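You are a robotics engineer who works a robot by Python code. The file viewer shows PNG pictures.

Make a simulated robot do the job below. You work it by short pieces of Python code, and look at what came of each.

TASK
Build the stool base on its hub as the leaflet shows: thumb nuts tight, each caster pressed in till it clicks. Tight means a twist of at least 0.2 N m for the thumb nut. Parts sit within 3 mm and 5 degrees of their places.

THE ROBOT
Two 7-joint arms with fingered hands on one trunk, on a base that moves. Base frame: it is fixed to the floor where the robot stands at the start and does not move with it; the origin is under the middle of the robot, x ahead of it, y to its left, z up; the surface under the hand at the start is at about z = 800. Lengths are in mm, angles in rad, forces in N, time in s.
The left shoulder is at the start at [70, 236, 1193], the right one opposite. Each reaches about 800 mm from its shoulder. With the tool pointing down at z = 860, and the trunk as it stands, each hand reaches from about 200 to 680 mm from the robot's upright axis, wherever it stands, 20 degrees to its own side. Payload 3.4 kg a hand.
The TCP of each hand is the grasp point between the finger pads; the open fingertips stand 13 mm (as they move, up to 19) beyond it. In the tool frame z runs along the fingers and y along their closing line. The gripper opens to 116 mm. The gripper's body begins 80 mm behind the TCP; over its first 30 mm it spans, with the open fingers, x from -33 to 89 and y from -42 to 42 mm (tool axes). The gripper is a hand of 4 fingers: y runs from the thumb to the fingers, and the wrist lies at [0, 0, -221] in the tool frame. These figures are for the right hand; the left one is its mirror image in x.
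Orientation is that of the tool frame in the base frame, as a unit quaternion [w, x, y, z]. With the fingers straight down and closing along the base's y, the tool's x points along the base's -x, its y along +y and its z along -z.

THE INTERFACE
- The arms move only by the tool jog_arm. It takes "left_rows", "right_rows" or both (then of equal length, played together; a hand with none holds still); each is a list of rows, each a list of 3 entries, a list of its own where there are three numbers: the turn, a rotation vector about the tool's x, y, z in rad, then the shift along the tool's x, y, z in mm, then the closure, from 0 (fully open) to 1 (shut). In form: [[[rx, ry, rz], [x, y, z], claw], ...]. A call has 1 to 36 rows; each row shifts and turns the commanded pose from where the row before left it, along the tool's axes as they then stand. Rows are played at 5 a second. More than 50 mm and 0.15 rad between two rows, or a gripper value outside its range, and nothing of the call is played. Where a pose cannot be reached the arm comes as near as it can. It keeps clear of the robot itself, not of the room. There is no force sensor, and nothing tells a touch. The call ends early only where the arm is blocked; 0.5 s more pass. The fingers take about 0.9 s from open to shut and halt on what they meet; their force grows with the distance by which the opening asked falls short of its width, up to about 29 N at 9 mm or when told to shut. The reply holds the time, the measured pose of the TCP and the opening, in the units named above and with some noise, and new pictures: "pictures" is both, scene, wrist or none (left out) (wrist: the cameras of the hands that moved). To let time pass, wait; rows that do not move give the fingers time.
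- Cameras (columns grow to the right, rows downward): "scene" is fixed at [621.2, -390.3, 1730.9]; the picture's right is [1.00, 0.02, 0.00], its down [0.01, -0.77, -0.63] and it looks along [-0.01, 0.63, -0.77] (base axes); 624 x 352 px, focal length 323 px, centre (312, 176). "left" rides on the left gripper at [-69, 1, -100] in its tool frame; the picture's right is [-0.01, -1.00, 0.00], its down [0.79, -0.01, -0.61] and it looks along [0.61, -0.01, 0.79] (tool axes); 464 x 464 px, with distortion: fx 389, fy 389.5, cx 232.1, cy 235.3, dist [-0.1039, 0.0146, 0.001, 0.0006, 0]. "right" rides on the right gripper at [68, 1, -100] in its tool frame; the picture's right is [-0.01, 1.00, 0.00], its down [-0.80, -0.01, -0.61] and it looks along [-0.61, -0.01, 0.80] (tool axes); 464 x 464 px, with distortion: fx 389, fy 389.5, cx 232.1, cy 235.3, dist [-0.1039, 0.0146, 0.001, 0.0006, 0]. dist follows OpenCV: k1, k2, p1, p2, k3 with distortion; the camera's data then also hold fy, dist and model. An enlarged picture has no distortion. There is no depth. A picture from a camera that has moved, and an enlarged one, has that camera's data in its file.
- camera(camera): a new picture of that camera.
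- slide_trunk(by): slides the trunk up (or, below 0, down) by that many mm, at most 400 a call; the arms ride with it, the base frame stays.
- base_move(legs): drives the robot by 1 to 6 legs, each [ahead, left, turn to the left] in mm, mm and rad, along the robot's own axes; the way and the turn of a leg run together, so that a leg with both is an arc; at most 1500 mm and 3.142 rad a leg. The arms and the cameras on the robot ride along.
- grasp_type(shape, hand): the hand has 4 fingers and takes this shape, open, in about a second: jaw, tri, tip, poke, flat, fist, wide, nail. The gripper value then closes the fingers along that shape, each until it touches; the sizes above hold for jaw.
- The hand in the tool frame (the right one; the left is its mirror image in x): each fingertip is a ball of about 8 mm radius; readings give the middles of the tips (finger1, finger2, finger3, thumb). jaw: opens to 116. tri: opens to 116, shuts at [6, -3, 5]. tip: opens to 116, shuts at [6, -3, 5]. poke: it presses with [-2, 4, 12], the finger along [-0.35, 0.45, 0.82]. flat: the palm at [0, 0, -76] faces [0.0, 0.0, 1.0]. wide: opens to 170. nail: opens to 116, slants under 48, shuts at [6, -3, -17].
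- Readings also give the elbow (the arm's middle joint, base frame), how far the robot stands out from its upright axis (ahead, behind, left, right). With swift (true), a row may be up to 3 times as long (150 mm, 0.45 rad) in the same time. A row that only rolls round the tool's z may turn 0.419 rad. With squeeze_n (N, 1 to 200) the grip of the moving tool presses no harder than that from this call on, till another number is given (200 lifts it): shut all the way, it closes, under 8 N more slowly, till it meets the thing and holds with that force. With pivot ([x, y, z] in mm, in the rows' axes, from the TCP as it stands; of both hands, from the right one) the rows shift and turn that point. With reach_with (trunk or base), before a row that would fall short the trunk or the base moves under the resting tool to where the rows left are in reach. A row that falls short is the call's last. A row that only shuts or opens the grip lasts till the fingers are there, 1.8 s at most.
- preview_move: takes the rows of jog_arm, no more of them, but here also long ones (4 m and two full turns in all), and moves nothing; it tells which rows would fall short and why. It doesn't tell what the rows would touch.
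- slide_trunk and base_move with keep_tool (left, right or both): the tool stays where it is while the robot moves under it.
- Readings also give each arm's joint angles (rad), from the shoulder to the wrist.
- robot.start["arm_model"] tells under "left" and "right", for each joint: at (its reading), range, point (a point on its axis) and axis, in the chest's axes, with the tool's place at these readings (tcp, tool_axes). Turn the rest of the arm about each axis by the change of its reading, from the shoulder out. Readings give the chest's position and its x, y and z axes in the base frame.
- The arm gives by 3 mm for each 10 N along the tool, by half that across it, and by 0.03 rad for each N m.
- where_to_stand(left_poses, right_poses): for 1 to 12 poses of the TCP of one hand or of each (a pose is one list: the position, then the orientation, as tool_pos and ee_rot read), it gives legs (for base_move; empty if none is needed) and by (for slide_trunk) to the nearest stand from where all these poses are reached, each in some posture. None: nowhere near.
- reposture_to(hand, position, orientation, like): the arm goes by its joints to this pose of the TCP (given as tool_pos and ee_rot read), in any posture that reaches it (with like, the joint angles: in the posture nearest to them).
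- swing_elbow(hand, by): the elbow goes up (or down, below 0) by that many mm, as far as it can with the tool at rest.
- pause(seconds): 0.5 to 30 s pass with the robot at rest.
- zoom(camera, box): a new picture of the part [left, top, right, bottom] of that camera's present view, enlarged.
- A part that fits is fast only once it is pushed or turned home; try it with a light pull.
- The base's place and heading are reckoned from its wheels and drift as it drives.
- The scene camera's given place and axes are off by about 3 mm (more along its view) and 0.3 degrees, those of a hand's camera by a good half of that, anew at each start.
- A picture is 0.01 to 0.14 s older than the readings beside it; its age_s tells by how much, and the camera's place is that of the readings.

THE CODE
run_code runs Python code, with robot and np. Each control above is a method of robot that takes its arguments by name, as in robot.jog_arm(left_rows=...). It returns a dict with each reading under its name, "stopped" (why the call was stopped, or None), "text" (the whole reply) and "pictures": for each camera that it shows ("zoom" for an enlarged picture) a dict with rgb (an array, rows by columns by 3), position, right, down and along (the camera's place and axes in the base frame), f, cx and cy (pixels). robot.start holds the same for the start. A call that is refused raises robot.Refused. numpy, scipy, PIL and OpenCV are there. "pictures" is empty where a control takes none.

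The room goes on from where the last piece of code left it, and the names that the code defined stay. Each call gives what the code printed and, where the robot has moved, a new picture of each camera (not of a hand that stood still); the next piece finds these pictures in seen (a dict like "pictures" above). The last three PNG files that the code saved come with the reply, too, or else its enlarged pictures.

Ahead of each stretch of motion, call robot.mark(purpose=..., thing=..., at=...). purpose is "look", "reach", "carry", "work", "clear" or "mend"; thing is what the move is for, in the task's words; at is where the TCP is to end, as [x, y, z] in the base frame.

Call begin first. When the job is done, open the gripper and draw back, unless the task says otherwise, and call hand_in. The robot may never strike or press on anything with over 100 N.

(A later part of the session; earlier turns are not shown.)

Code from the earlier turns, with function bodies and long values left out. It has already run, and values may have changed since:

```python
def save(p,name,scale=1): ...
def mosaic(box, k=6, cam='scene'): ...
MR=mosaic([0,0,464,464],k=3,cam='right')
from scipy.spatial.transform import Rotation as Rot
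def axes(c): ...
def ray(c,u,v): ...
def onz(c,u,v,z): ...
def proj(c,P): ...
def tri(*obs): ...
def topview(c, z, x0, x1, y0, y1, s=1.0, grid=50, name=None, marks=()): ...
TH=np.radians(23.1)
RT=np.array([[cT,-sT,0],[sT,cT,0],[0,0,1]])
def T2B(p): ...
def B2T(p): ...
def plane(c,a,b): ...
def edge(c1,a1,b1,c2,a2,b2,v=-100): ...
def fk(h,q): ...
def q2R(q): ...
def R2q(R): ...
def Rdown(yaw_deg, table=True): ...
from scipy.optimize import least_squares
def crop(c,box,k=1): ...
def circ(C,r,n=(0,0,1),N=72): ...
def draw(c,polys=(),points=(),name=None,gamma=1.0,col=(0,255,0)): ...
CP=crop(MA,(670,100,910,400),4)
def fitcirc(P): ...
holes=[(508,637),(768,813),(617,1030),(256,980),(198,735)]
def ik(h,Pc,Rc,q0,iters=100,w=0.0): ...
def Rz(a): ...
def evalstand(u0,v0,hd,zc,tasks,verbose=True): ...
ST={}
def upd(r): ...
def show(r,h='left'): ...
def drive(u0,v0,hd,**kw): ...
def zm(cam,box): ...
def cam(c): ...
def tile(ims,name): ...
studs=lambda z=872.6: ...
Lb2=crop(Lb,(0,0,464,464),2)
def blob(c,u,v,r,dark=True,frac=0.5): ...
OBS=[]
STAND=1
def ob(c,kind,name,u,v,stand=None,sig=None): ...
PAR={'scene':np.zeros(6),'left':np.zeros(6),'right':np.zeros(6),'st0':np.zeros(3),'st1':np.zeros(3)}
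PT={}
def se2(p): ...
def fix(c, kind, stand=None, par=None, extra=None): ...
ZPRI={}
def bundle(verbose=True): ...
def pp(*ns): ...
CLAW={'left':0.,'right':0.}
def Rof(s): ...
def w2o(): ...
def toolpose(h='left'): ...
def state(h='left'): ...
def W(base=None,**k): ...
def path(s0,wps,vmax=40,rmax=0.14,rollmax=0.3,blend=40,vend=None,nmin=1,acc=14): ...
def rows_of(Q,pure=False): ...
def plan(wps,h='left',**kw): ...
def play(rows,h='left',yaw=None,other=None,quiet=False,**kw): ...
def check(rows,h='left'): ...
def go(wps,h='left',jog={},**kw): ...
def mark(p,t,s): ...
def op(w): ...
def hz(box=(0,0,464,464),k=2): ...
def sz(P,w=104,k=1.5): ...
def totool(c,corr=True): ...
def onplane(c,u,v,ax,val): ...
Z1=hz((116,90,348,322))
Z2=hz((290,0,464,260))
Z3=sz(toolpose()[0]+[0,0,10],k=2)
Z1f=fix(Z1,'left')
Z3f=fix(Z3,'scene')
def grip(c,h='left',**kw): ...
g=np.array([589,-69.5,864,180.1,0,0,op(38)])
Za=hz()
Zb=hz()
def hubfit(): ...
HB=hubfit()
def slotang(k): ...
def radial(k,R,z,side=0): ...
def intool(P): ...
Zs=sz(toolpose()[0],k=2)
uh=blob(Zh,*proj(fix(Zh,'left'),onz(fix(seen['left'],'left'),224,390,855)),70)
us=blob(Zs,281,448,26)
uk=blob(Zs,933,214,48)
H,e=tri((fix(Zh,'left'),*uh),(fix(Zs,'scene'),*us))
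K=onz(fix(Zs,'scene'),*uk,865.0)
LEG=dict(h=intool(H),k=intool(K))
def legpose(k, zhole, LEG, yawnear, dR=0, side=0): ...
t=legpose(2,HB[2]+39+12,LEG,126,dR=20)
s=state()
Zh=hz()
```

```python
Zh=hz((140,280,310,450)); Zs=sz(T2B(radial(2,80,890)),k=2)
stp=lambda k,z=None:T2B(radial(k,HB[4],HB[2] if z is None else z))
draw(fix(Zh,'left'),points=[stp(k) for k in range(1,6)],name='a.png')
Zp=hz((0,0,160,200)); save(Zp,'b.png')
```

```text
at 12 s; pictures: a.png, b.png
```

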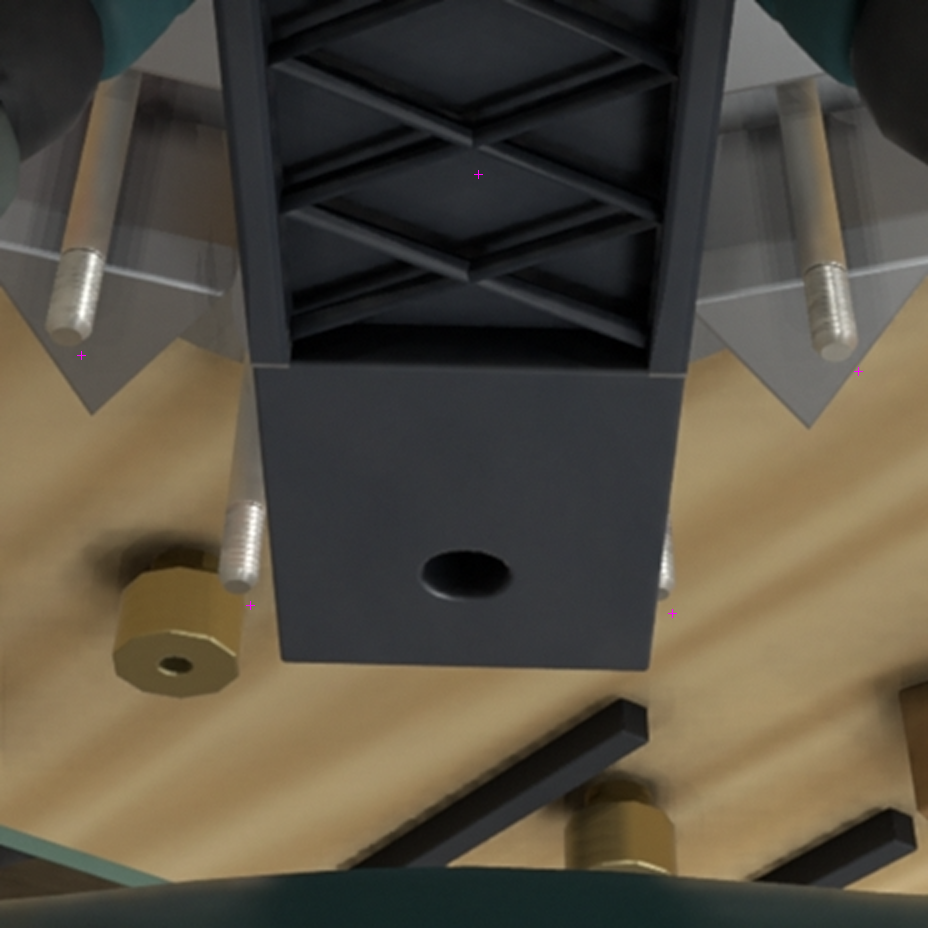

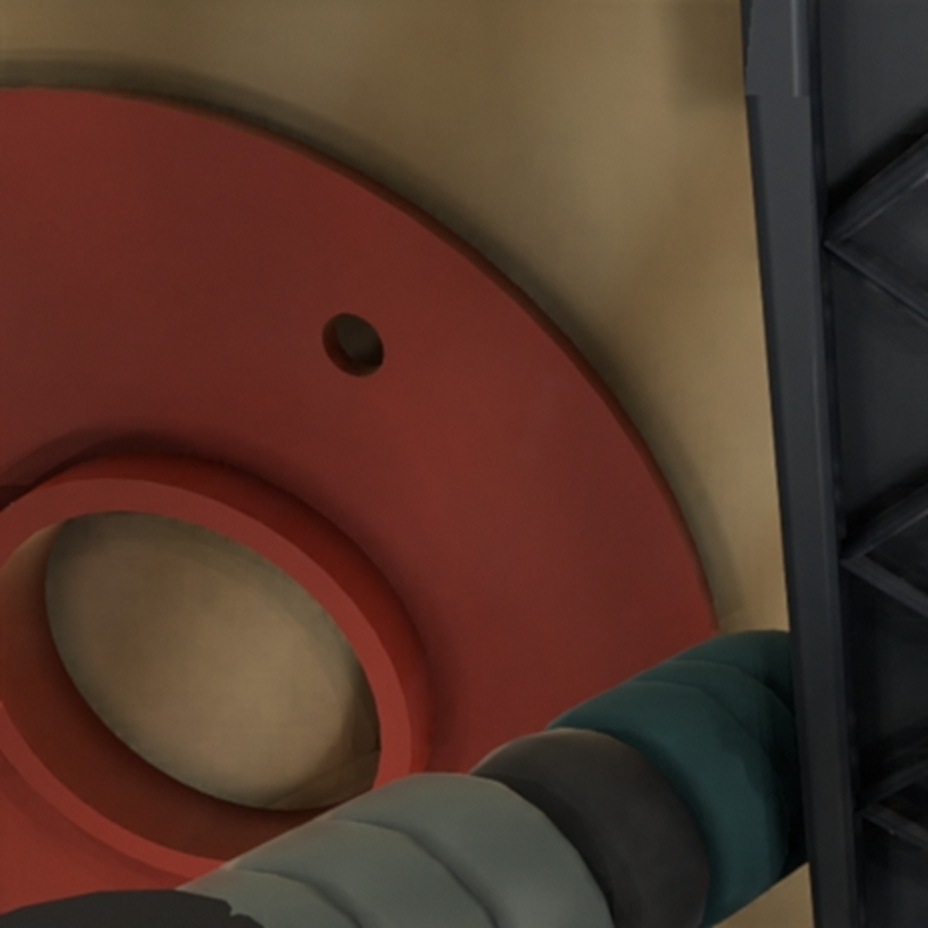

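```python
for n,uv in [('stud1',(67,338)),('stud3',(836,353)),('stud5',(237,586)),('N3',(175,664))]: ob(Zh,'left',n,*uv)
ob(Zs,'scene','N3',157,147,sig=0.0003)
for i,uv in enumerate(holes): ob(CP,'scene','P%d'%i,*uv,sig=0.0003)
ob(Zp,'left','P2',353,344)
uh=(467,574.5); us=blob(Zs,599,212,22); uk=blob(Zs,1144,400,44)
ob(Zh,'left','Bheld',*uh); ob(Zs,'scene','Bheld',*us,sig=0.0003)
bundle(); pp('stud1','stud2','stud3','stud4','stud5','N3','P2','Bheld','B_hole','N1'); HB=hubfit()
H,e=tri((fix(Zh,'left'),*uh),(fix(Zs,'scene'),*us)); print('hole',B2T(H),e,intool(H))
for z in (949,951,953,955): K=onz(fix(Zs,'scene'),*uk,z); print('sock',B2T(K),intool(K),np.linalg.norm(K-H))
draw(fix(Zh,'left'),points=[stp(k) for k in range(1,6)],name='a.png')
print(Zh['position'],Zh['along'],seen['left']['position'],seen['left']['along'],ST['left_tool_pos'],ST['left_ee_rot'])
r=robot.camera(camera='left'); print(r.keys(), r['pictures']['left']['position'])
```

```text
scene [-0.72 -2.72 -2.61] mrad [ 0.45 -0.38  0.71]
left [-0.16 -0.94  0.5 ] mrad [ 1.05  0.05 -0.39]
right [0.88 0.36 0.91] mrad [0.3  0.38 0.57]
st0 [-0.77 -2.  ] mrad [3.4]
st1 [0. 0.] mrad [0.]
rms mm 0.25 worst [('Br2L', 'scene', np.float64(0.89)), ('b3', 'scene', np.float64(0.74)), ('Bcorner_top', 'scene', np.float64(0.62)), ('b2', 'scene', np.float64(0.54))]
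   stud1 [791.13 313.14 877.15]
   stud2 [771.85 253.25 878.84]
   stud3 [711.33 254.72 876.91]
   stud4 [692.08 311.48 878.22]
   stud5 [741.45 349.12 876.8 ]
   N3 [699.23 442.68 834.55]
   P2 [920.41 206.45 818.4 ]
   Bheld [782.26 238.71 941.28]
   B_hole [494.84 -68.68 854.58]
   N1 [498.65  38.45 835.09]
hub [741.75 296.95 876.89  18.2   52.02] rms 0.20672538997073348
hole [782.28 238.71 941.11] 0.06268343506675778 [95.6   2.96 -2.33]
sock [894.27  94.84 949.  ] [-86.68   4.01 -11.11] 182.4936216247085
sock [893.06  93.06 951.  ] [-87.33   1.97 -13.12] 183.25744083997077
sock [891.85  91.29 953.  ] [-87.99  -0.07 -15.13] 184.0649061956252
sock [890.64  89.51 955.  ] [-88.65  -2.1  -17.14] 184.91544592723756
[ 767.   444.8 1039.2] [-0.53  0.3  -0.79] [ 767.   444.8 1039.2] [-0.53  0.3  -0.79] [707.8, 477.1, 938.3] [-0.002, 0.253, 0.967, 0.002]
dict_keys(['stopped', 'text', 'taken', 'pictures']) [ 767.   444.8 1039.2]
at 12 s; pictures: a.png
```

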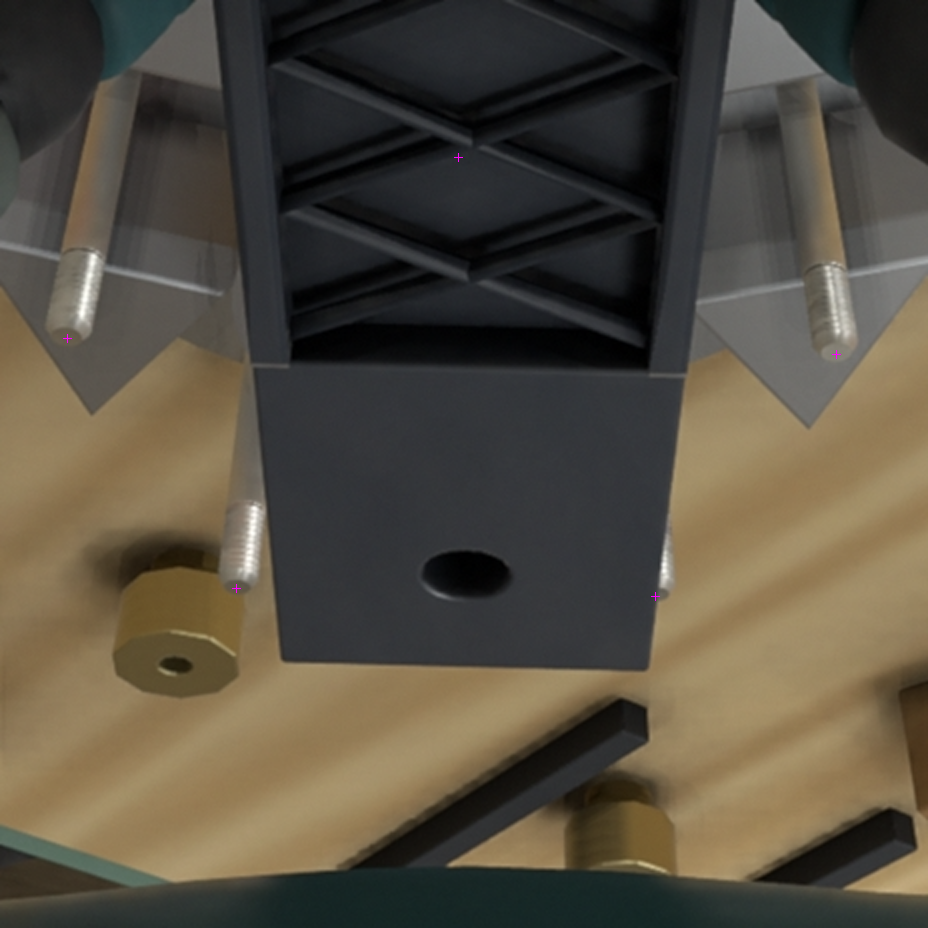

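```python
LM={'hole':(0,0,0),'c1':(-15.3,16.7,0),'c2':(-15.3,-16.7,0),'r1':(30,16.7,0),'r2':(30,-16.7,0),'sock':(183.4,0,9.9),'b1':(-15.3,16.7,-38),'b2':(-15.3,-16.7,-38)}
def fitpose(obs,model,P0,R0,sp=20,sr=0.1):
    rs=[(ray(c,u,v),np.array(model[n],float)) for c,n,u,v in obs]
    def res(x):
        R=Rot.from_rotvec(x[3:]).as_matrix()@R0; out=[]
        for (o,d),m in rs:
            w=P0+x[:3]+R@m-o; out+=list((w-d*(w@d))/(0.1+0.0003*np.linalg.norm(w)))
        return np.r_[out,x[:3]/sp,x[3:]/sr]
    s=least_squares(res,np.zeros(6)); print('  fit resid',np.round(np.linalg.norm(s.fun[:-6].reshape(-1,3),axis=1),1))
    return P0+s.x[:3],Rot.from_rotvec(s.x[3:]).as_matrix()@R0
def ypr(R):
    return Rot.from_matrix(RT.T@R).as_euler('ZYX',degrees=True)
def hold(P,R):
    p,Rt=toolpose(); return Rt.T@(P-p),Rt.T@R
def held(HD):
    p,Rt=toolpose(); return p+Rt@HD[0],Rt@HD[1]
def toolfor(HD,Pt,Rw,yawnear,c=None):
    R=Rw@HD[1].T; P=T2B(Pt)-R@HD[0]
    e=Rot.from_matrix(Rdown(0).T@R).as_euler('ZXY',degrees=True); yaw=-e[0]; yaw+=360*np.round((yawnear-yaw)/360)
    return np.r_[B2T(P),yaw,e[1],e[2],CLAW['left'] if c is None else c]
Ryaw=lambda d:Rz(TH+np.radians(d))
fh,fs=fix(Zh,'left'),fix(Zs,'scene')
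P,R=fitpose([(fh,'hole',*uh),(fh,'c1',281,660),(fh,'c2',649,669),(fh,'r1',252,365),(fh,'r2',685,376),(fs,'hole',*us),(fs,'sock',*uk),(fs,'c1',583,167),(fs,'c2',529,231),(fs,'b2',529,329)],LM,H,Ryaw(slotang(2)))
print(B2T(P),ypr(R),slotang(2)); HD=hold(P,R); print(HD[0])
def legat(k,z,yn): return toolfor(HD,radial(k,HB[4],z),Ryaw(slotang(k)),yn)
t=legat(2,HB[2]+38+3,127); print(t)
go([W(t,dz=8),t],vmax=15,blend=8)
P,R=held(HD); print('hole now',B2T(P),ypr(R),'want',radial(2,HB[4],HB[2]+41))
Zs=sz(T2B(radial(2,60,890)),k=2); fs=fix(Zs,'scene')
draw(fs,points=[P,P+R@[0,0,-38],stp(2),P+R@LM['sock']],name='a.png')
```

```text
fit resid [0.1 1.3 1.1 2.4 1.4 0.3 2.6 0.5 2.9 5.6]
[782.25 238.83 941.1 ] [-53.12  -0.77  -0.71] -53.80198309426834
[95.72  3.01 -2.33]
[827.54 176.7  913.77 126.89  -0.88   1.04   1.  ]
t 13.3 rows 3 state [824.9  174.99 913.6  126.41  -0.65   0.65   1.  ] grip 29.2 
   q [ 0.13  1.81 -0.56  1.55 -1.32  1.17 -1.8 ] elbowT [ 588.97  333.25 1246.3 ] chest 1194.4
hole now [770.5  253.77 917.05] [-54.29  -0.39  -0.22] want [772.48 254.97 917.89]
at 13 s; pictures: scene, left, a.png
```

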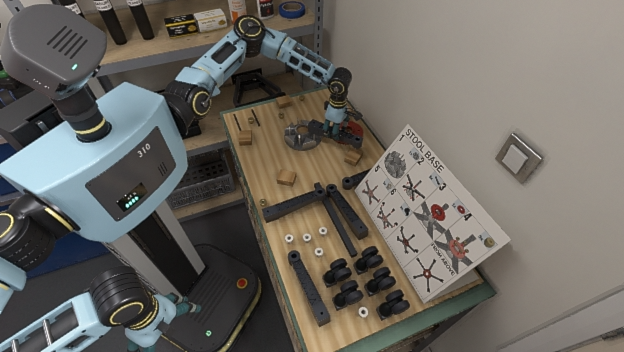

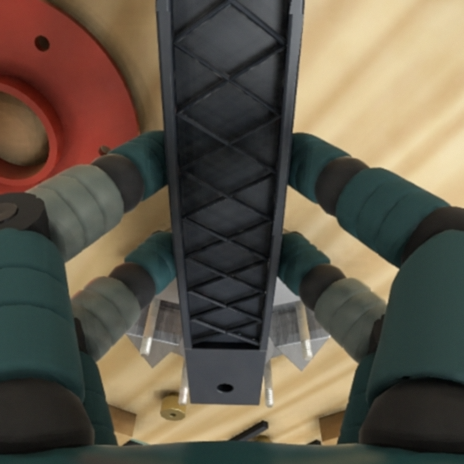

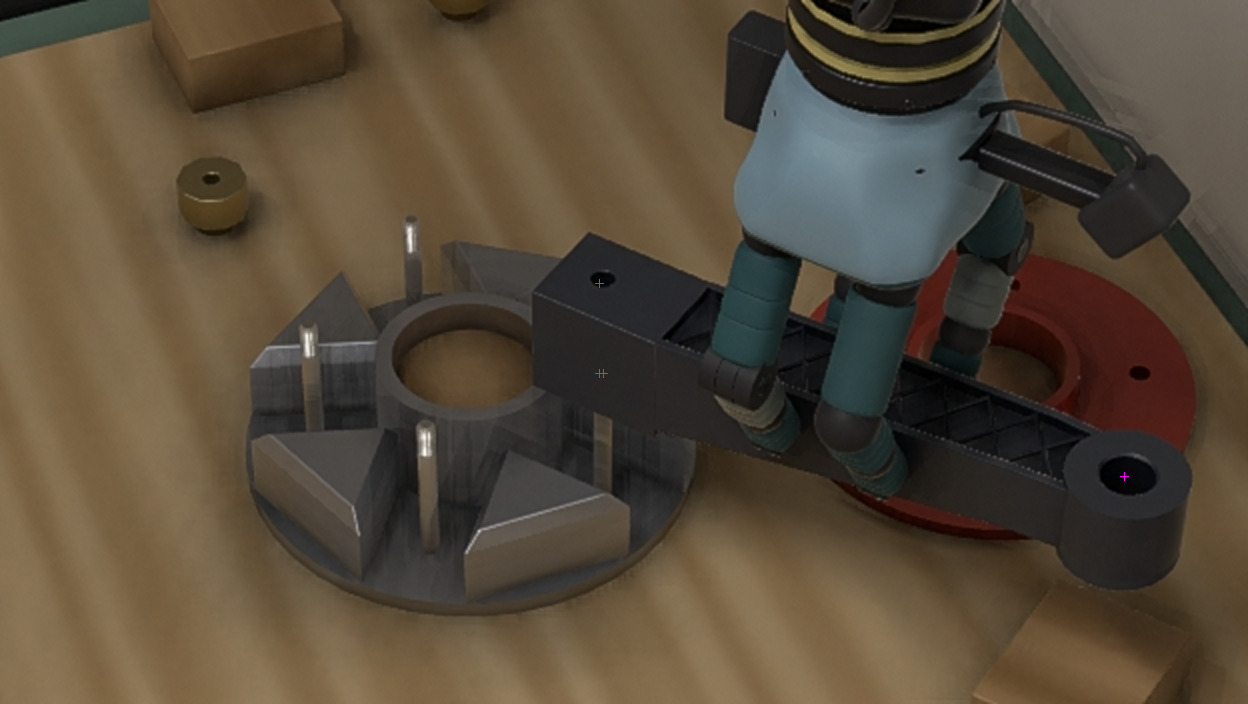

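```python
Zh=hz((140,280,310,450))
draw(fix(Zh,'left'),points=[stp(k) for k in range(1,6)]+[PT['N3']],name='a.png')
Zp=hz((0,0,160,200)); draw(fix(Zp,'left'),points=[PT['P2']],name='b.png')
```

```text
at 13 s; pictures: a.png, b.png
```

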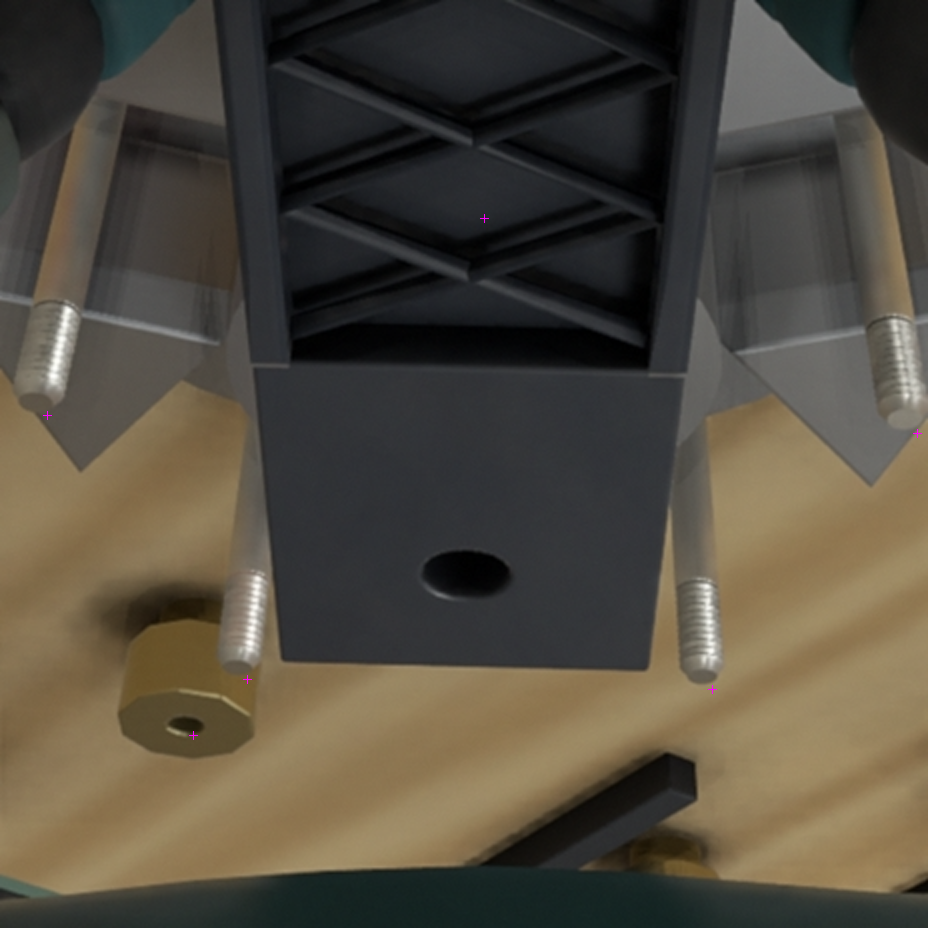

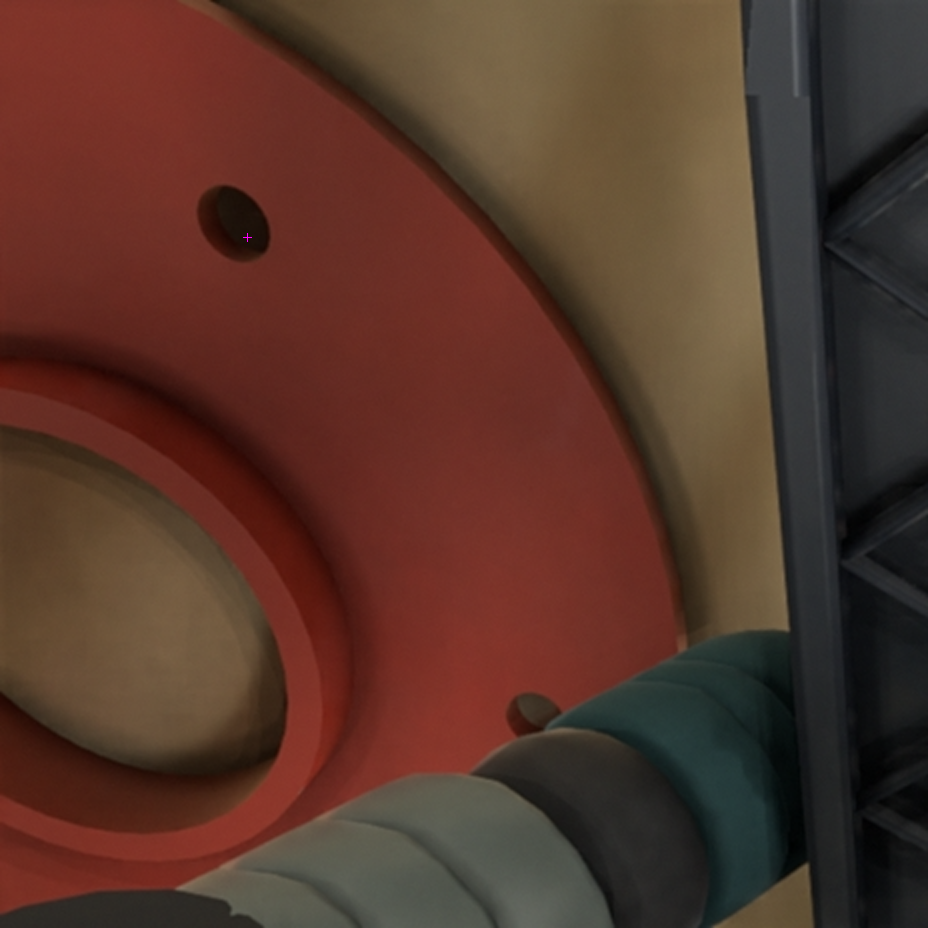

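```python
import inspect
POSEC={}
pkey=lambda c,kind,stand:(kind,stand,tuple(np.round(c['position'],1)))
def fix(c,kind,stand=None):
    stand=STAND if stand is None else stand
    if kind=='scene': stand=0
    A=axes(c); p=np.array(c['position'],float); m=PAR[kind]+POSEC.get(pkey(c,kind,stand),0)
    p=p+A@m[:3]; A=A@Rot.from_rotvec(m[3:]).as_matrix()
    R,t=se2(PAR['st%d'%stand]); p=R@p+t; A=R@A
    d=dict(c); d['position']=p; d['right'],d['down'],d['along']=A.T; return d
from scipy.sparse import lil_matrix
def bundle(verbose=True):
    names=sorted({o['name'] for o in OBS}); stands=sorted({o['stand'] for o in OBS}|{0})
    for s in stands: PAR.setdefault('st%d'%s,np.zeros(3))
    pk=lambda o:pkey(o['c'],o['kind'],o['stand'])
    poses=sorted({pk(o) for o in OBS if o['kind']!='scene'})
    for o in OBS:
        if 'dir' not in o:
            _,d=ray(o['c'],o['u'],o['v']); o['A']=axes(o['c']); o['dir']=o['A'].T@d
    for n in names:
        if n not in PT:
            oo=[(fix(o['c'],o['kind'],o['stand']),o['u'],o['v']) for o in OBS if o['name']==n]
            PT[n]=onz(*oo[0],ZPRI.get(n,(850.,))[0])
    fs=[s for s in stands if s!=1]
    x0=np.r_[PAR['scene'],PAR['left'],PAR['right'],np.concatenate([PAR['st%d'%s] for s in fs]),np.concatenate([POSEC.get(p,np.zeros(6)) for p in poses]),np.concatenate([PT[n] for n in names])]
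    ki=np.array([['scene','left','right'].index(o['kind']) for o in OBS]); si=np.array([stands.index(0 if o['kind']=='scene' else o['stand']) for o in OBS])
    pi=np.array([poses.index(pk(o)) if o['kind']!='scene' else len(poses) for o in OBS]); ni=np.array([names.index(o['name']) for o in OBS])
    As=np.array([o['A'] for o in OBS]); Ps=np.array([o['c']['position'] for o in OBS],float); D=np.array([o['dir'] for o in OBS]); sg=np.array([o['sig'] for o in OBS])
    n0=18+3*len(fs); n1=n0+6*len(poses)
    def un(x):
        M=x[:18].reshape(3,6); S=np.zeros((len(stands),3))
        for j,s in enumerate(fs): S[stands.index(s)]=x[18+3*j:21+3*j]
        return M,S,np.vstack([x[n0:n1].reshape(-1,6),np.zeros(6)]),x[n1:].reshape(-1,3)
    def obsres(x):
        M,S,E,X=un(x); m=M[ki]+E[pi]; s=S[si]
        Y=X[ni]-np.c_[s[:,:2],np.zeros(len(s))]; c_,s_=np.cos(s[:,2]),np.sin(s[:,2])
        Y=np.c_[c_*Y[:,0]+s_*Y[:,1],-s_*Y[:,0]+c_*Y[:,1],Y[:,2]]
        q=np.einsum('nij,ni->nj',As,Y-Ps)-m[:,:3]; q=Rot.from_rotvec(-m[:,3:]).apply(q); L=np.linalg.norm(q,axis=1)
        return q/L[:,None]-D,L
    zp=[(names.index(n),)+v for n,v in ZPRI.items() if n in names]
    sd=[names.index('stud%d'%k) for k in range(1,6)]; an=-np.radians(72)*np.arange(5)
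    _,L0=obsres(x0); s2=np.sqrt(sg**2+(0.15/L0)**2)
    def res(x):
        M,S,E,X=un(x); e,L=obsres(x)
        T=X[sd]; zc=(T[:,0]+1j*T[:,1]); zc=zc-zc.mean(); w=(zc*np.exp(-1j*an)); w=w-w.mean()
        return np.r_[(e/s2[:,None]).ravel(),M[0]/np.r_[2,2,4,[.004]*3],M[1]/np.r_[1.2,1.2,2,[.0022]*3],M[2]/np.r_[1.2,1.2,2,[.0022]*3],
                     (S/[8,8,.015]).ravel(),(E[:-1]/np.r_[[.8]*3,[.002]*3]).ravel(),(X[:,2]-850)/200,[(X[i,2]-z)/s for i,z,s in zp],w.real/.1,w.imag/.1,(T[:,2]-T[:,2].mean())/.1]
    sol=least_squares(res,x0,x_scale='jac',loss='soft_l1',f_scale=2.5,max_nfev=15)
    M,S,E,X=un(sol.x)
    for i,k in enumerate(['scene','left','right']): PAR[k]=M[i].copy()
    for i,s in enumerate(stands): PAR['st%d'%s]=S[i].copy()
    for i,n in enumerate(names): PT[n]=X[i].copy()
    for i,p in enumerate(poses): POSEC[p]=E[i].copy()
    e,L=obsres(sol.x); mm=np.linalg.norm(e,axis=1)*L
    if verbose>1:
        for k,v in PAR.items(): print(k,v[:3] if len(v)==6 else v[:2],'mrad',1e3*(v[3:] if len(v)==6 else v[2:]))
        for p in poses: print(p[0],p[1],np.array(p[2]),POSEC[p][:3],1e3*POSEC[p][3:])
    if verbose: print('rms mm %.2f'%np.sqrt((mm**2).mean()),'worst',[(OBS[i]['name'],OBS[i]['kind'],float(round(mm[i],2))) for i in np.argsort(-mm)[:3]])
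for n,uv in [('stud1',(37,401)),('stud3',(904,418)),('stud5',(236,667)),('stud4',(703,677)),('N3',(185,725))]: ob(Zh,'left',n,*uv)
ob(Zp,'left','P2',233.5,223)
us=blob(Zs,602,279,22); uk=blob(Zs,1128,474,44); uh=(466.5,574.5)
ob(Zh,'left','Bheld2',*uh); ob(Zs,'scene','Bheld2',*us,sig=0.0003)
bundle(2); HB=hubfit(); pp('Bheld2','stud2','B_hole','P2')
fh,fs=fix(Zh,'left'),fix(Zs,'scene')
P,R=fitpose([(fh,'hole',*uh),(fh,'c1',281,660),(fh,'c2',649,669),(fh,'r1',252,365),(fh,'r2',685,376),(fs,'hole',*us),(fs,'sock',*uk),(fs,'c1',590,233),(fs,'c2',533,293)],LM,PT['Bheld2'],Ryaw(slotang(2)))
print(B2T(P),ypr(R),'bottom',B2T(P+R@[0,0,-38]),'stud',radial(2,HB[4],HB[2]))
def camintool(c):
    P,R=toolpose(); return R.T@(np.array(c['position'])-P), R.T@axes(c)
print(camintool(Zh))
```

```text
scene [-0.43 -2.22 -5.08] mrad [ 0.08 -0.41  1.61]
left [ 0.33 -0.71  0.77] mrad [ 1.   -1.01 -0.28]
right [0.32 0.03 0.93] mrad [ 0.4  -0.22  0.42]
st0 [-0.85 -1.61] mrad [3.58]
st1 [0. 0.] mrad [0.]
left 1 [ 608.   284.3 1254.1] [ 0.01  0.01 -0.53] [ 1.27  0.29 -0.52]
left 1 [ 631.9  197.6 1017.1] [-0.23 -0.54  0.85] [ 0.55 -0.21 -0.1 ]
left 1 [ 751.   451.5 1013.7] [ 1.09  0.75 -0.19] [-0.58 -0.65  0.23]
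left 1 [ 767.   444.8 1039.2] [-0.25 -0.63 -0.16] [-0.37 -0.78  0.18]
right 0 [ 403.8   47.4 1188.5] [-0.08 -0.19  0.29] [ 0.38 -0.31 -0.14]
right 1 [ 489.2  -13.8 1187.6] [ 0.2   0.23 -0.14] [-0.08  0.08  0.5 ]
rms mm 0.25 worst [('Bheld2', 'scene', 1.01), ('Br2L', 'scene', 0.84), ('Bcorner_top', 'scene', 0.67)]
hub [742.01 297.05 876.46  18.2   52.09] rms 0.17359395800822072
   Bheld2 [771.37 255.08 917.04]
   stud2 [772.76 255.2  876.3 ]
   B_hole [494.45 -68.82 853.59]
   P2 [920.91 206.49 817.52]
  fit resid [0.5 0.8 1.3 2.  1.5 0.7 2.2 1.3 1.3]
[772.24 254.15 917.86] [-54.44  -0.22   0.2 ] bottom [772.43 254.11 879.86] stud [772.78 255.02 876.46]
(array([ -68.13,    3.52, -100.85]), array([[-0.01,  0.79,  0.61],
       [-1.  , -0.01, -0.  ],
       [ 0.  , -0.61,  0.79]]))
at 13 s; pictures: none, as the robot has not moved
```

```python
for i in range(3):
    Zs2=sz(T2B(radial(2,60,890)),k=2); us2=blob(Zs2,602,279,22); uk2=blob(Zs2,1128,474,44); print(us,us2,uk,uk2,Zs2['cx'],Zs['cx'],Zs2['cy'],Zs['cy'])
c=zm('left',(140,280,310,450)); print(c['position'],Zh['position'],c['age_s'])
draw(fix(Zs2,'scene'),points=[stp(k) for k in range(1,6)]+[PT['N3']],name='a.png')
```

```text
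(602.1844236760124, 278.8872274143302) (602.2379182156134, 280.02726146220573) (1126.966866267465, 475.50968063872256) (1127.1787497503494, 476.6080487317755) 580.1 580.1 919.1 917.9
(602.1844236760124, 278.8872274143302) (602.227808814401, 280.0384854127871) (1126.966866267465, 475.50968063872256) (1127.2058500549067, 476.61185983827494) 580.1 580.1 919.1 917.9
(602.1844236760124, 278.8872274143302) (602.2379182156134, 280.02726146220573) (1126.966866267465, 475.50968063872256) (1127.1318779904307, 476.5920055821372) 580.1 580.1 919.1 917.9
[ 751.   451.5 1013.7] [ 751.   451.5 1013.7] 0.124
at 13 s; pictures: a.png
```

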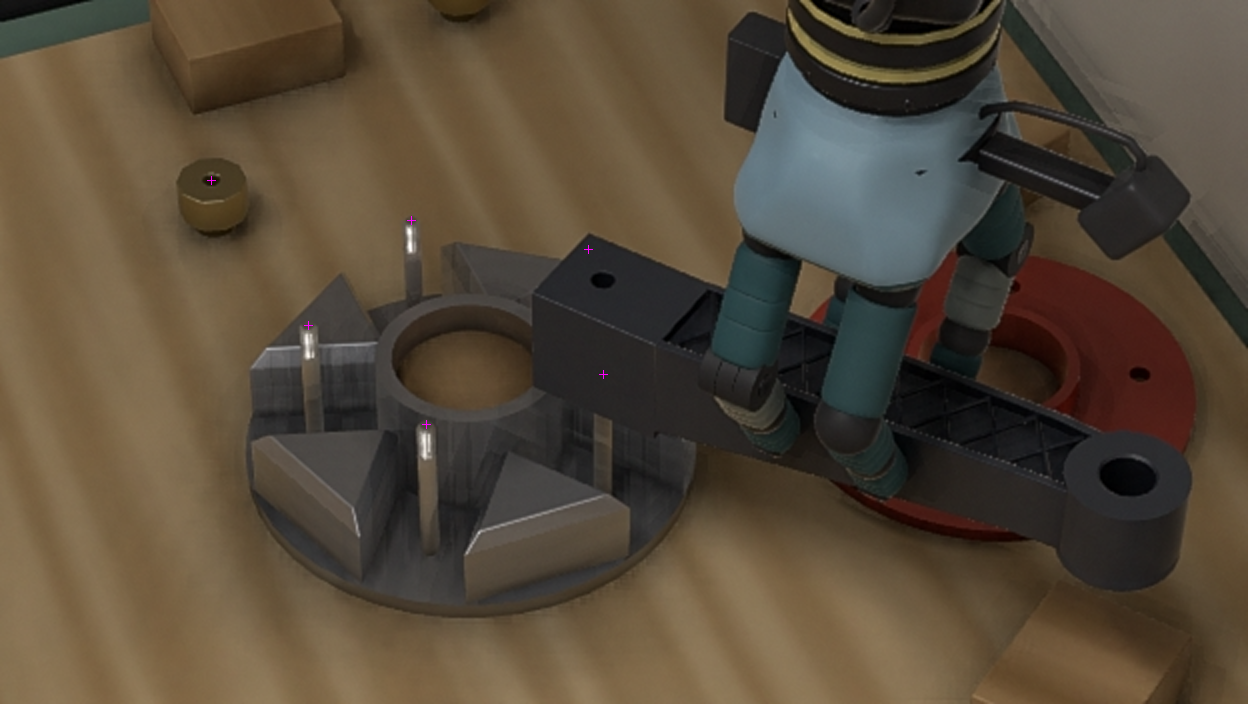

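```python
_b=bundle
def bundle(verbose=True):
    for n in {o['name'] for o in OBS}:
        if n not in PT:
            oo=[(fix(o['c'],o['kind'],o['stand']),o['u'],o['v']) for o in OBS if o['name']==n]
            if len({tuple(np.round(x[0]['position'],-1)) for x in oo})>1: PT[n]=tri(*oo)[0]
    _b(0); _b(verbose)
bundle(); HB=hubfit(); pp('Bheld2','stud2','B_hole','P2')
fh,fs=fix(Zh,'left'),fix(Zs,'scene')
P,R=fitpose([(fh,'hole',*uh),(fh,'c1',281,660),(fh,'c2',649,669),(fh,'r1',252,365),(fh,'r2',685,376),(fs,'hole',*us),(fs,'sock',*uk),(fs,'c1',590,233),(fs,'c2',533,293)],LM,PT['Bheld2'],Ryaw(slotang(2)))
print(B2T(P),ypr(R),'bottom',B2T(P+R@[0,0,-38]),'stud',radial(2,HB[4],HB[2]))
HD=hold(P,R)
def incam(c,P,R): A=axes(c); return A.T@(P-c['position']),A.T@R
def fromcam(c,HC): A=axes(c); return c['position']+A@HC[0],A@HC[1]
HC=incam(fh,P,R)
t=legat(2,HB[2]+38+1.5,127); print(t-state())
go([t,W(t,dz=-13)],vmax=6,blend=1)
Zh2=hz((140,280,310,450)); draw(fix(Zh2,'left'),points=[stp(k) for k in range(1,6)]+[PT['N3']],name='a.png'); print(blob(Zh2,466,574,70),blob(Zh,466,574,70))
save(sz(T2B(radial(2,60,890)),k=2),'b.png')
```

```text
rms mm 0.23 worst [('Br2L', 'scene', 0.82), ('Bcorner_top', 'scene', 0.68), ('N2', 'scene', 0.56)]
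hub [741.82 296.99 876.8   18.24  52.06] rms 0.16881864071355304
   Bheld2 [771.92 254.54 917.75]
   stud2 [772.6  255.05 876.77]
   B_hole [494.66 -68.87 854.39]
   P2 [920.56 206.46 818.2 ]
  fit resid [0.5 0.8 1.4 2.2 1.5 0.8 2.  1.5 1.6]
[772.04 254.45 917.96] [-54.39  -0.17   0.14] bottom [772.18 254.42 879.96] stud [772.59 255.   876.8 ]
[ 1.4   1.13 -1.93  0.62  0.14  0.17  0.  ]
t 14.3 rows 3 state [827.95 177.06 898.8  126.77  -0.63   0.76   1.  ] grip 29.2 
   q [ 0.11  1.78 -0.56  1.52 -1.34  1.16 -1.79] elbowT [ 590.76  335.42 1238.6 ] chest 1194.4
(467.31476835591235, 572.829068406088) (467.2534641392307, 572.8502937590067)
at 14 s; pictures: scene, left, a.png, b.png
```

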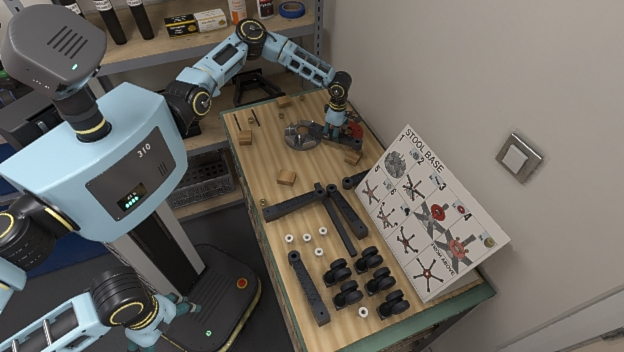

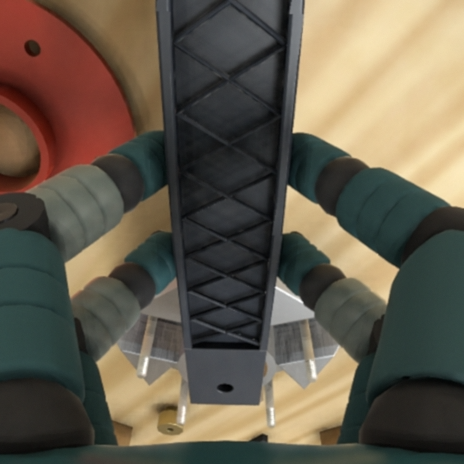

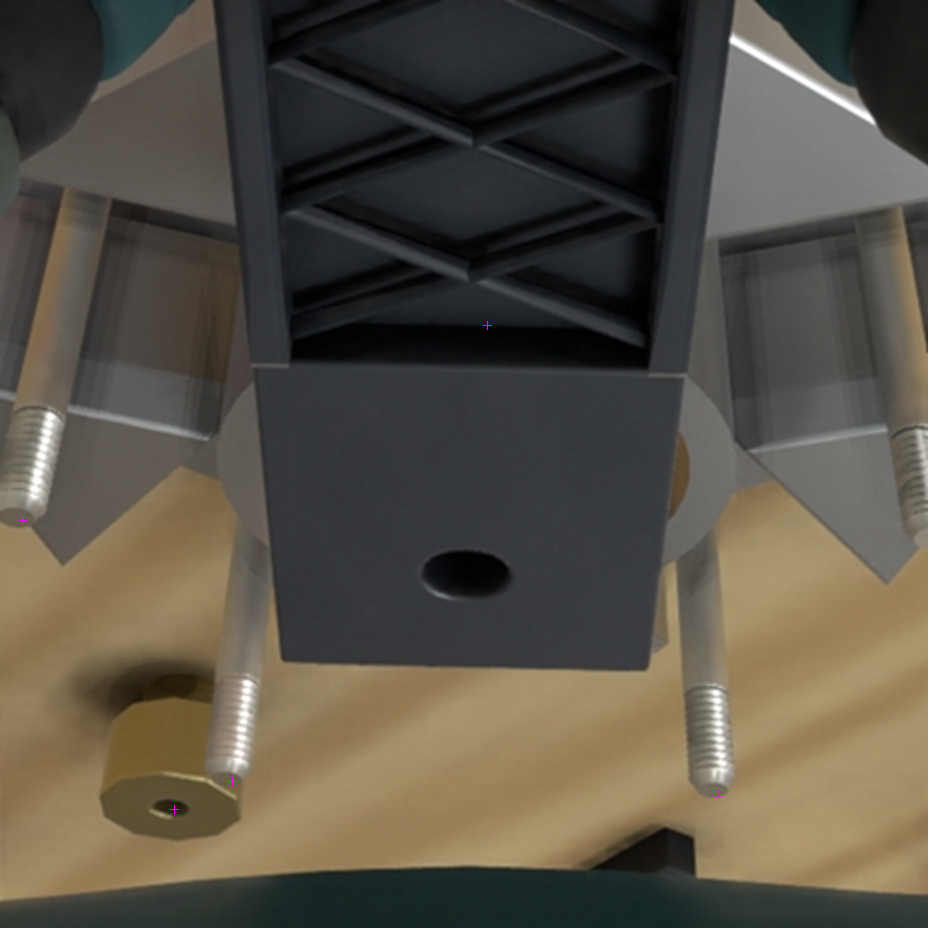

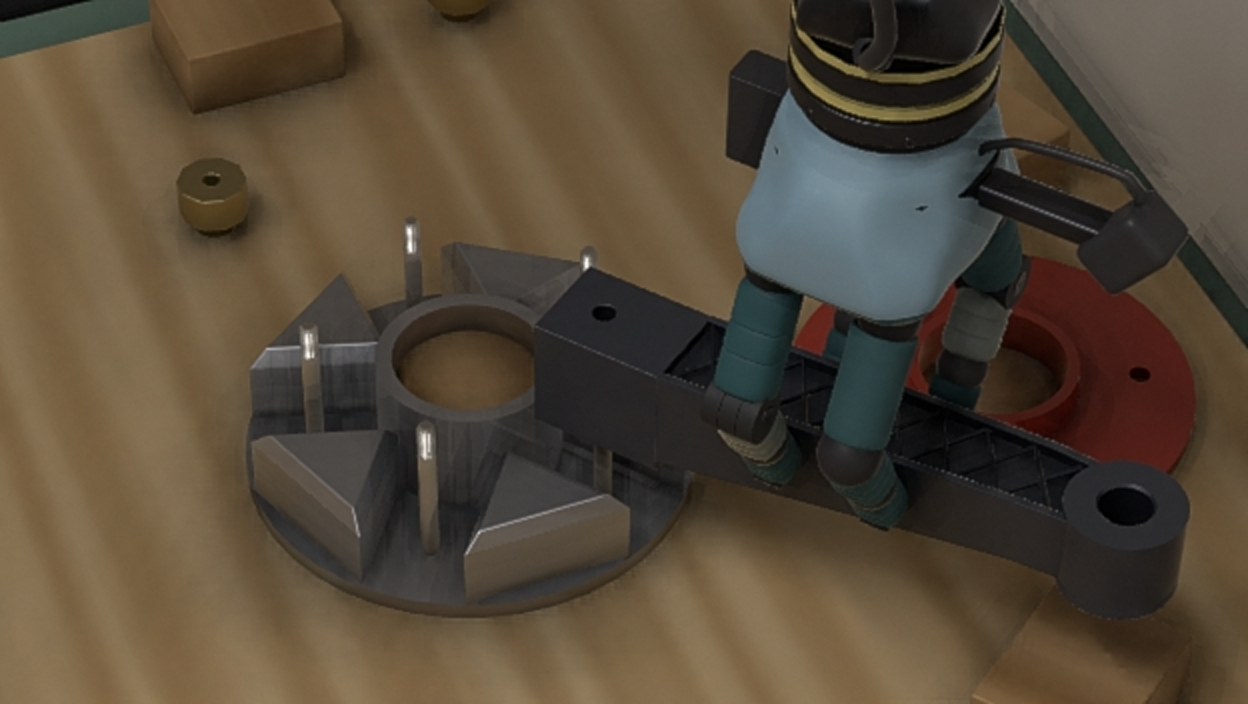

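```python
go(W(dz=-44.5),vmax=10,acc=6)
Zh2=hz((140,280,310,450)); print(blob(Zh2,466,574,70)); save(Zh2,'a.png')
P,R=fromcam(fix(Zh2,'left'),HC); print(B2T(P),ypr(R))
Zs=sz(T2B(radial(2,100,860)),k=2); save(Zs,'b.png')
```

```text
t 15.9 rows 6 state [826.44 178.36 857.1  126.88  -0.88   0.71   1.  ] grip 29.2 
   q [ 0.07  1.66 -0.53  1.47 -1.44  1.13 -1.78] elbowT [ 598.79  333.08 1203.5 ] chest 1194.7
(442.49099467071227, 563.0500252849419)
[772.66 255.63 861.53] [-53.86  -0.18   0.17]
at 16 s; pictures: scene, left, a.png, b.png
```

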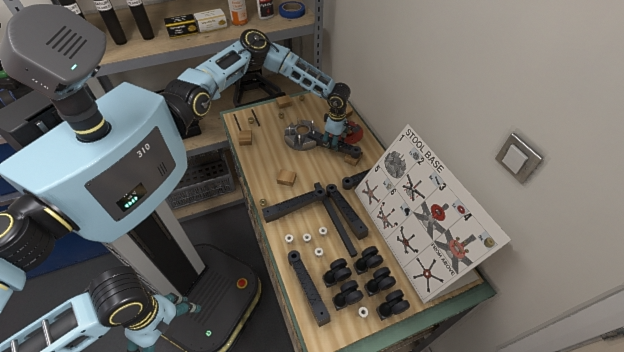

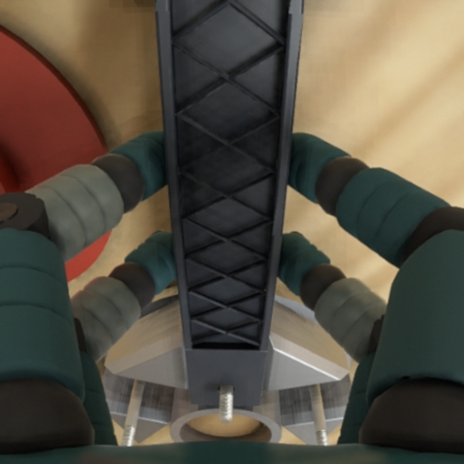

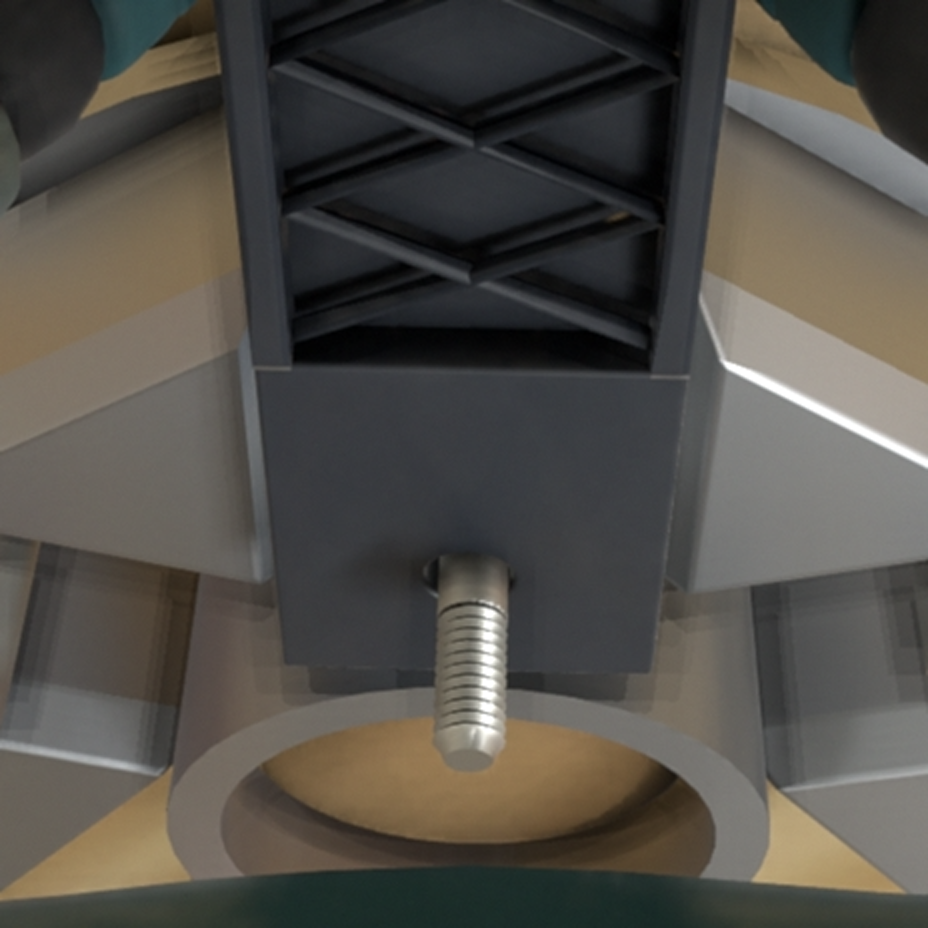

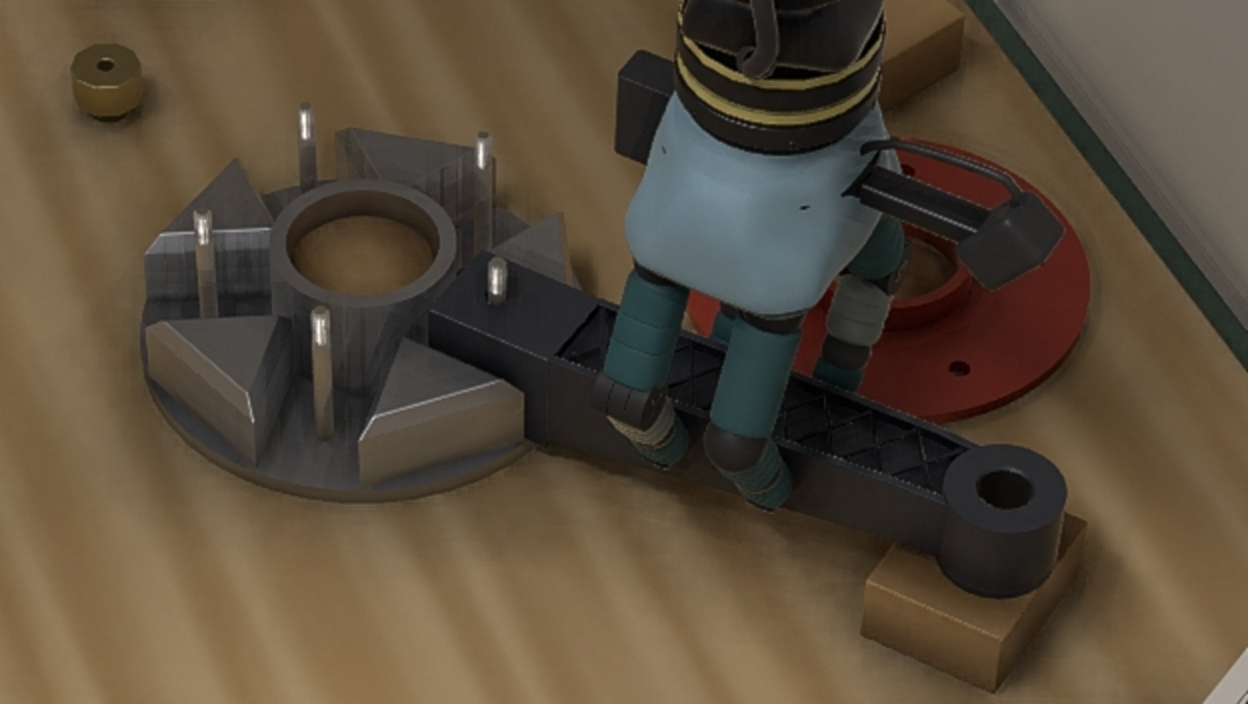

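```python
def scene_pt(P,r=20,dark=True,w=104):
    c=sz(P,w=w,k=2); f=fix(c,'scene'); uv=blob(c,*proj(f,P),r,dark); return onz(f,*uv,P[2]),c,uv
h,_,_=scene_pt(PT['C_hole'],26); k,_,_=scene_pt(PT['C_sock'],48)
print(B2T(h),B2T(k),B2T(PT['C_hole']),B2T(PT['C_sock']))
def leggrasp(h,k,x=88,yn=180):
    h,k=B2T(h),B2T(k); d=k-h; az=np.degrees(np.arctan2(d[1],d[0]))
    pitch=np.degrees(np.arcsin(d[2]/np.linalg.norm(d)))-np.degrees(np.arctan2(9.9,183.4))
    R=Ryaw(az)@Rot.from_euler('Y',-pitch,degrees=True).as_matrix()
    P=B2T(T2B(h)+R@[x,0,-4.]); yaw=az+180; yaw+=360*np.round((yn-yaw)/360)
    return np.r_[P,yaw,0,0,op(48)],T2B(h),R,pitch
g,Ph,Rl,pitch=leggrasp(h,k); print(g,pitch)
mark('clear','leg',W(dz=50)); grip(op(48),quiet=True)
s=state(); mark('reach','leg',g)
go([W(s,dz=60,tx=0,ty=0),W(g,dz=65),g],blend=45)
print(state()-g)
save(hz(),'a.png'); save(sz(T2B(radial(2,100,860)),k=2),'b.png')
```

```text
[499.84 -18.56 854.41] [683.4  -15.73 863.44] [499.81 -18.6  854.41] [683.55 -15.41 863.44]
[587.81 -17.2  849.99 180.88   0.     0.     0.59] -0.2748115213459408
t 20.8 rows 13 state [591.36 -18.49 849.1  181.03   0.04   0.36   0.59] grip 48.6 
   q [-0.91  2.15  0.36  2.2  -1.64  0.86  0.33] elbowT [ 636.13  211.37 1269.5 ] chest 1195.4
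[ 3.55 -1.29 -0.89  0.14  0.04  0.36  0.  ]
at 21 s; pictures: scene, left, a.png, b.png
```

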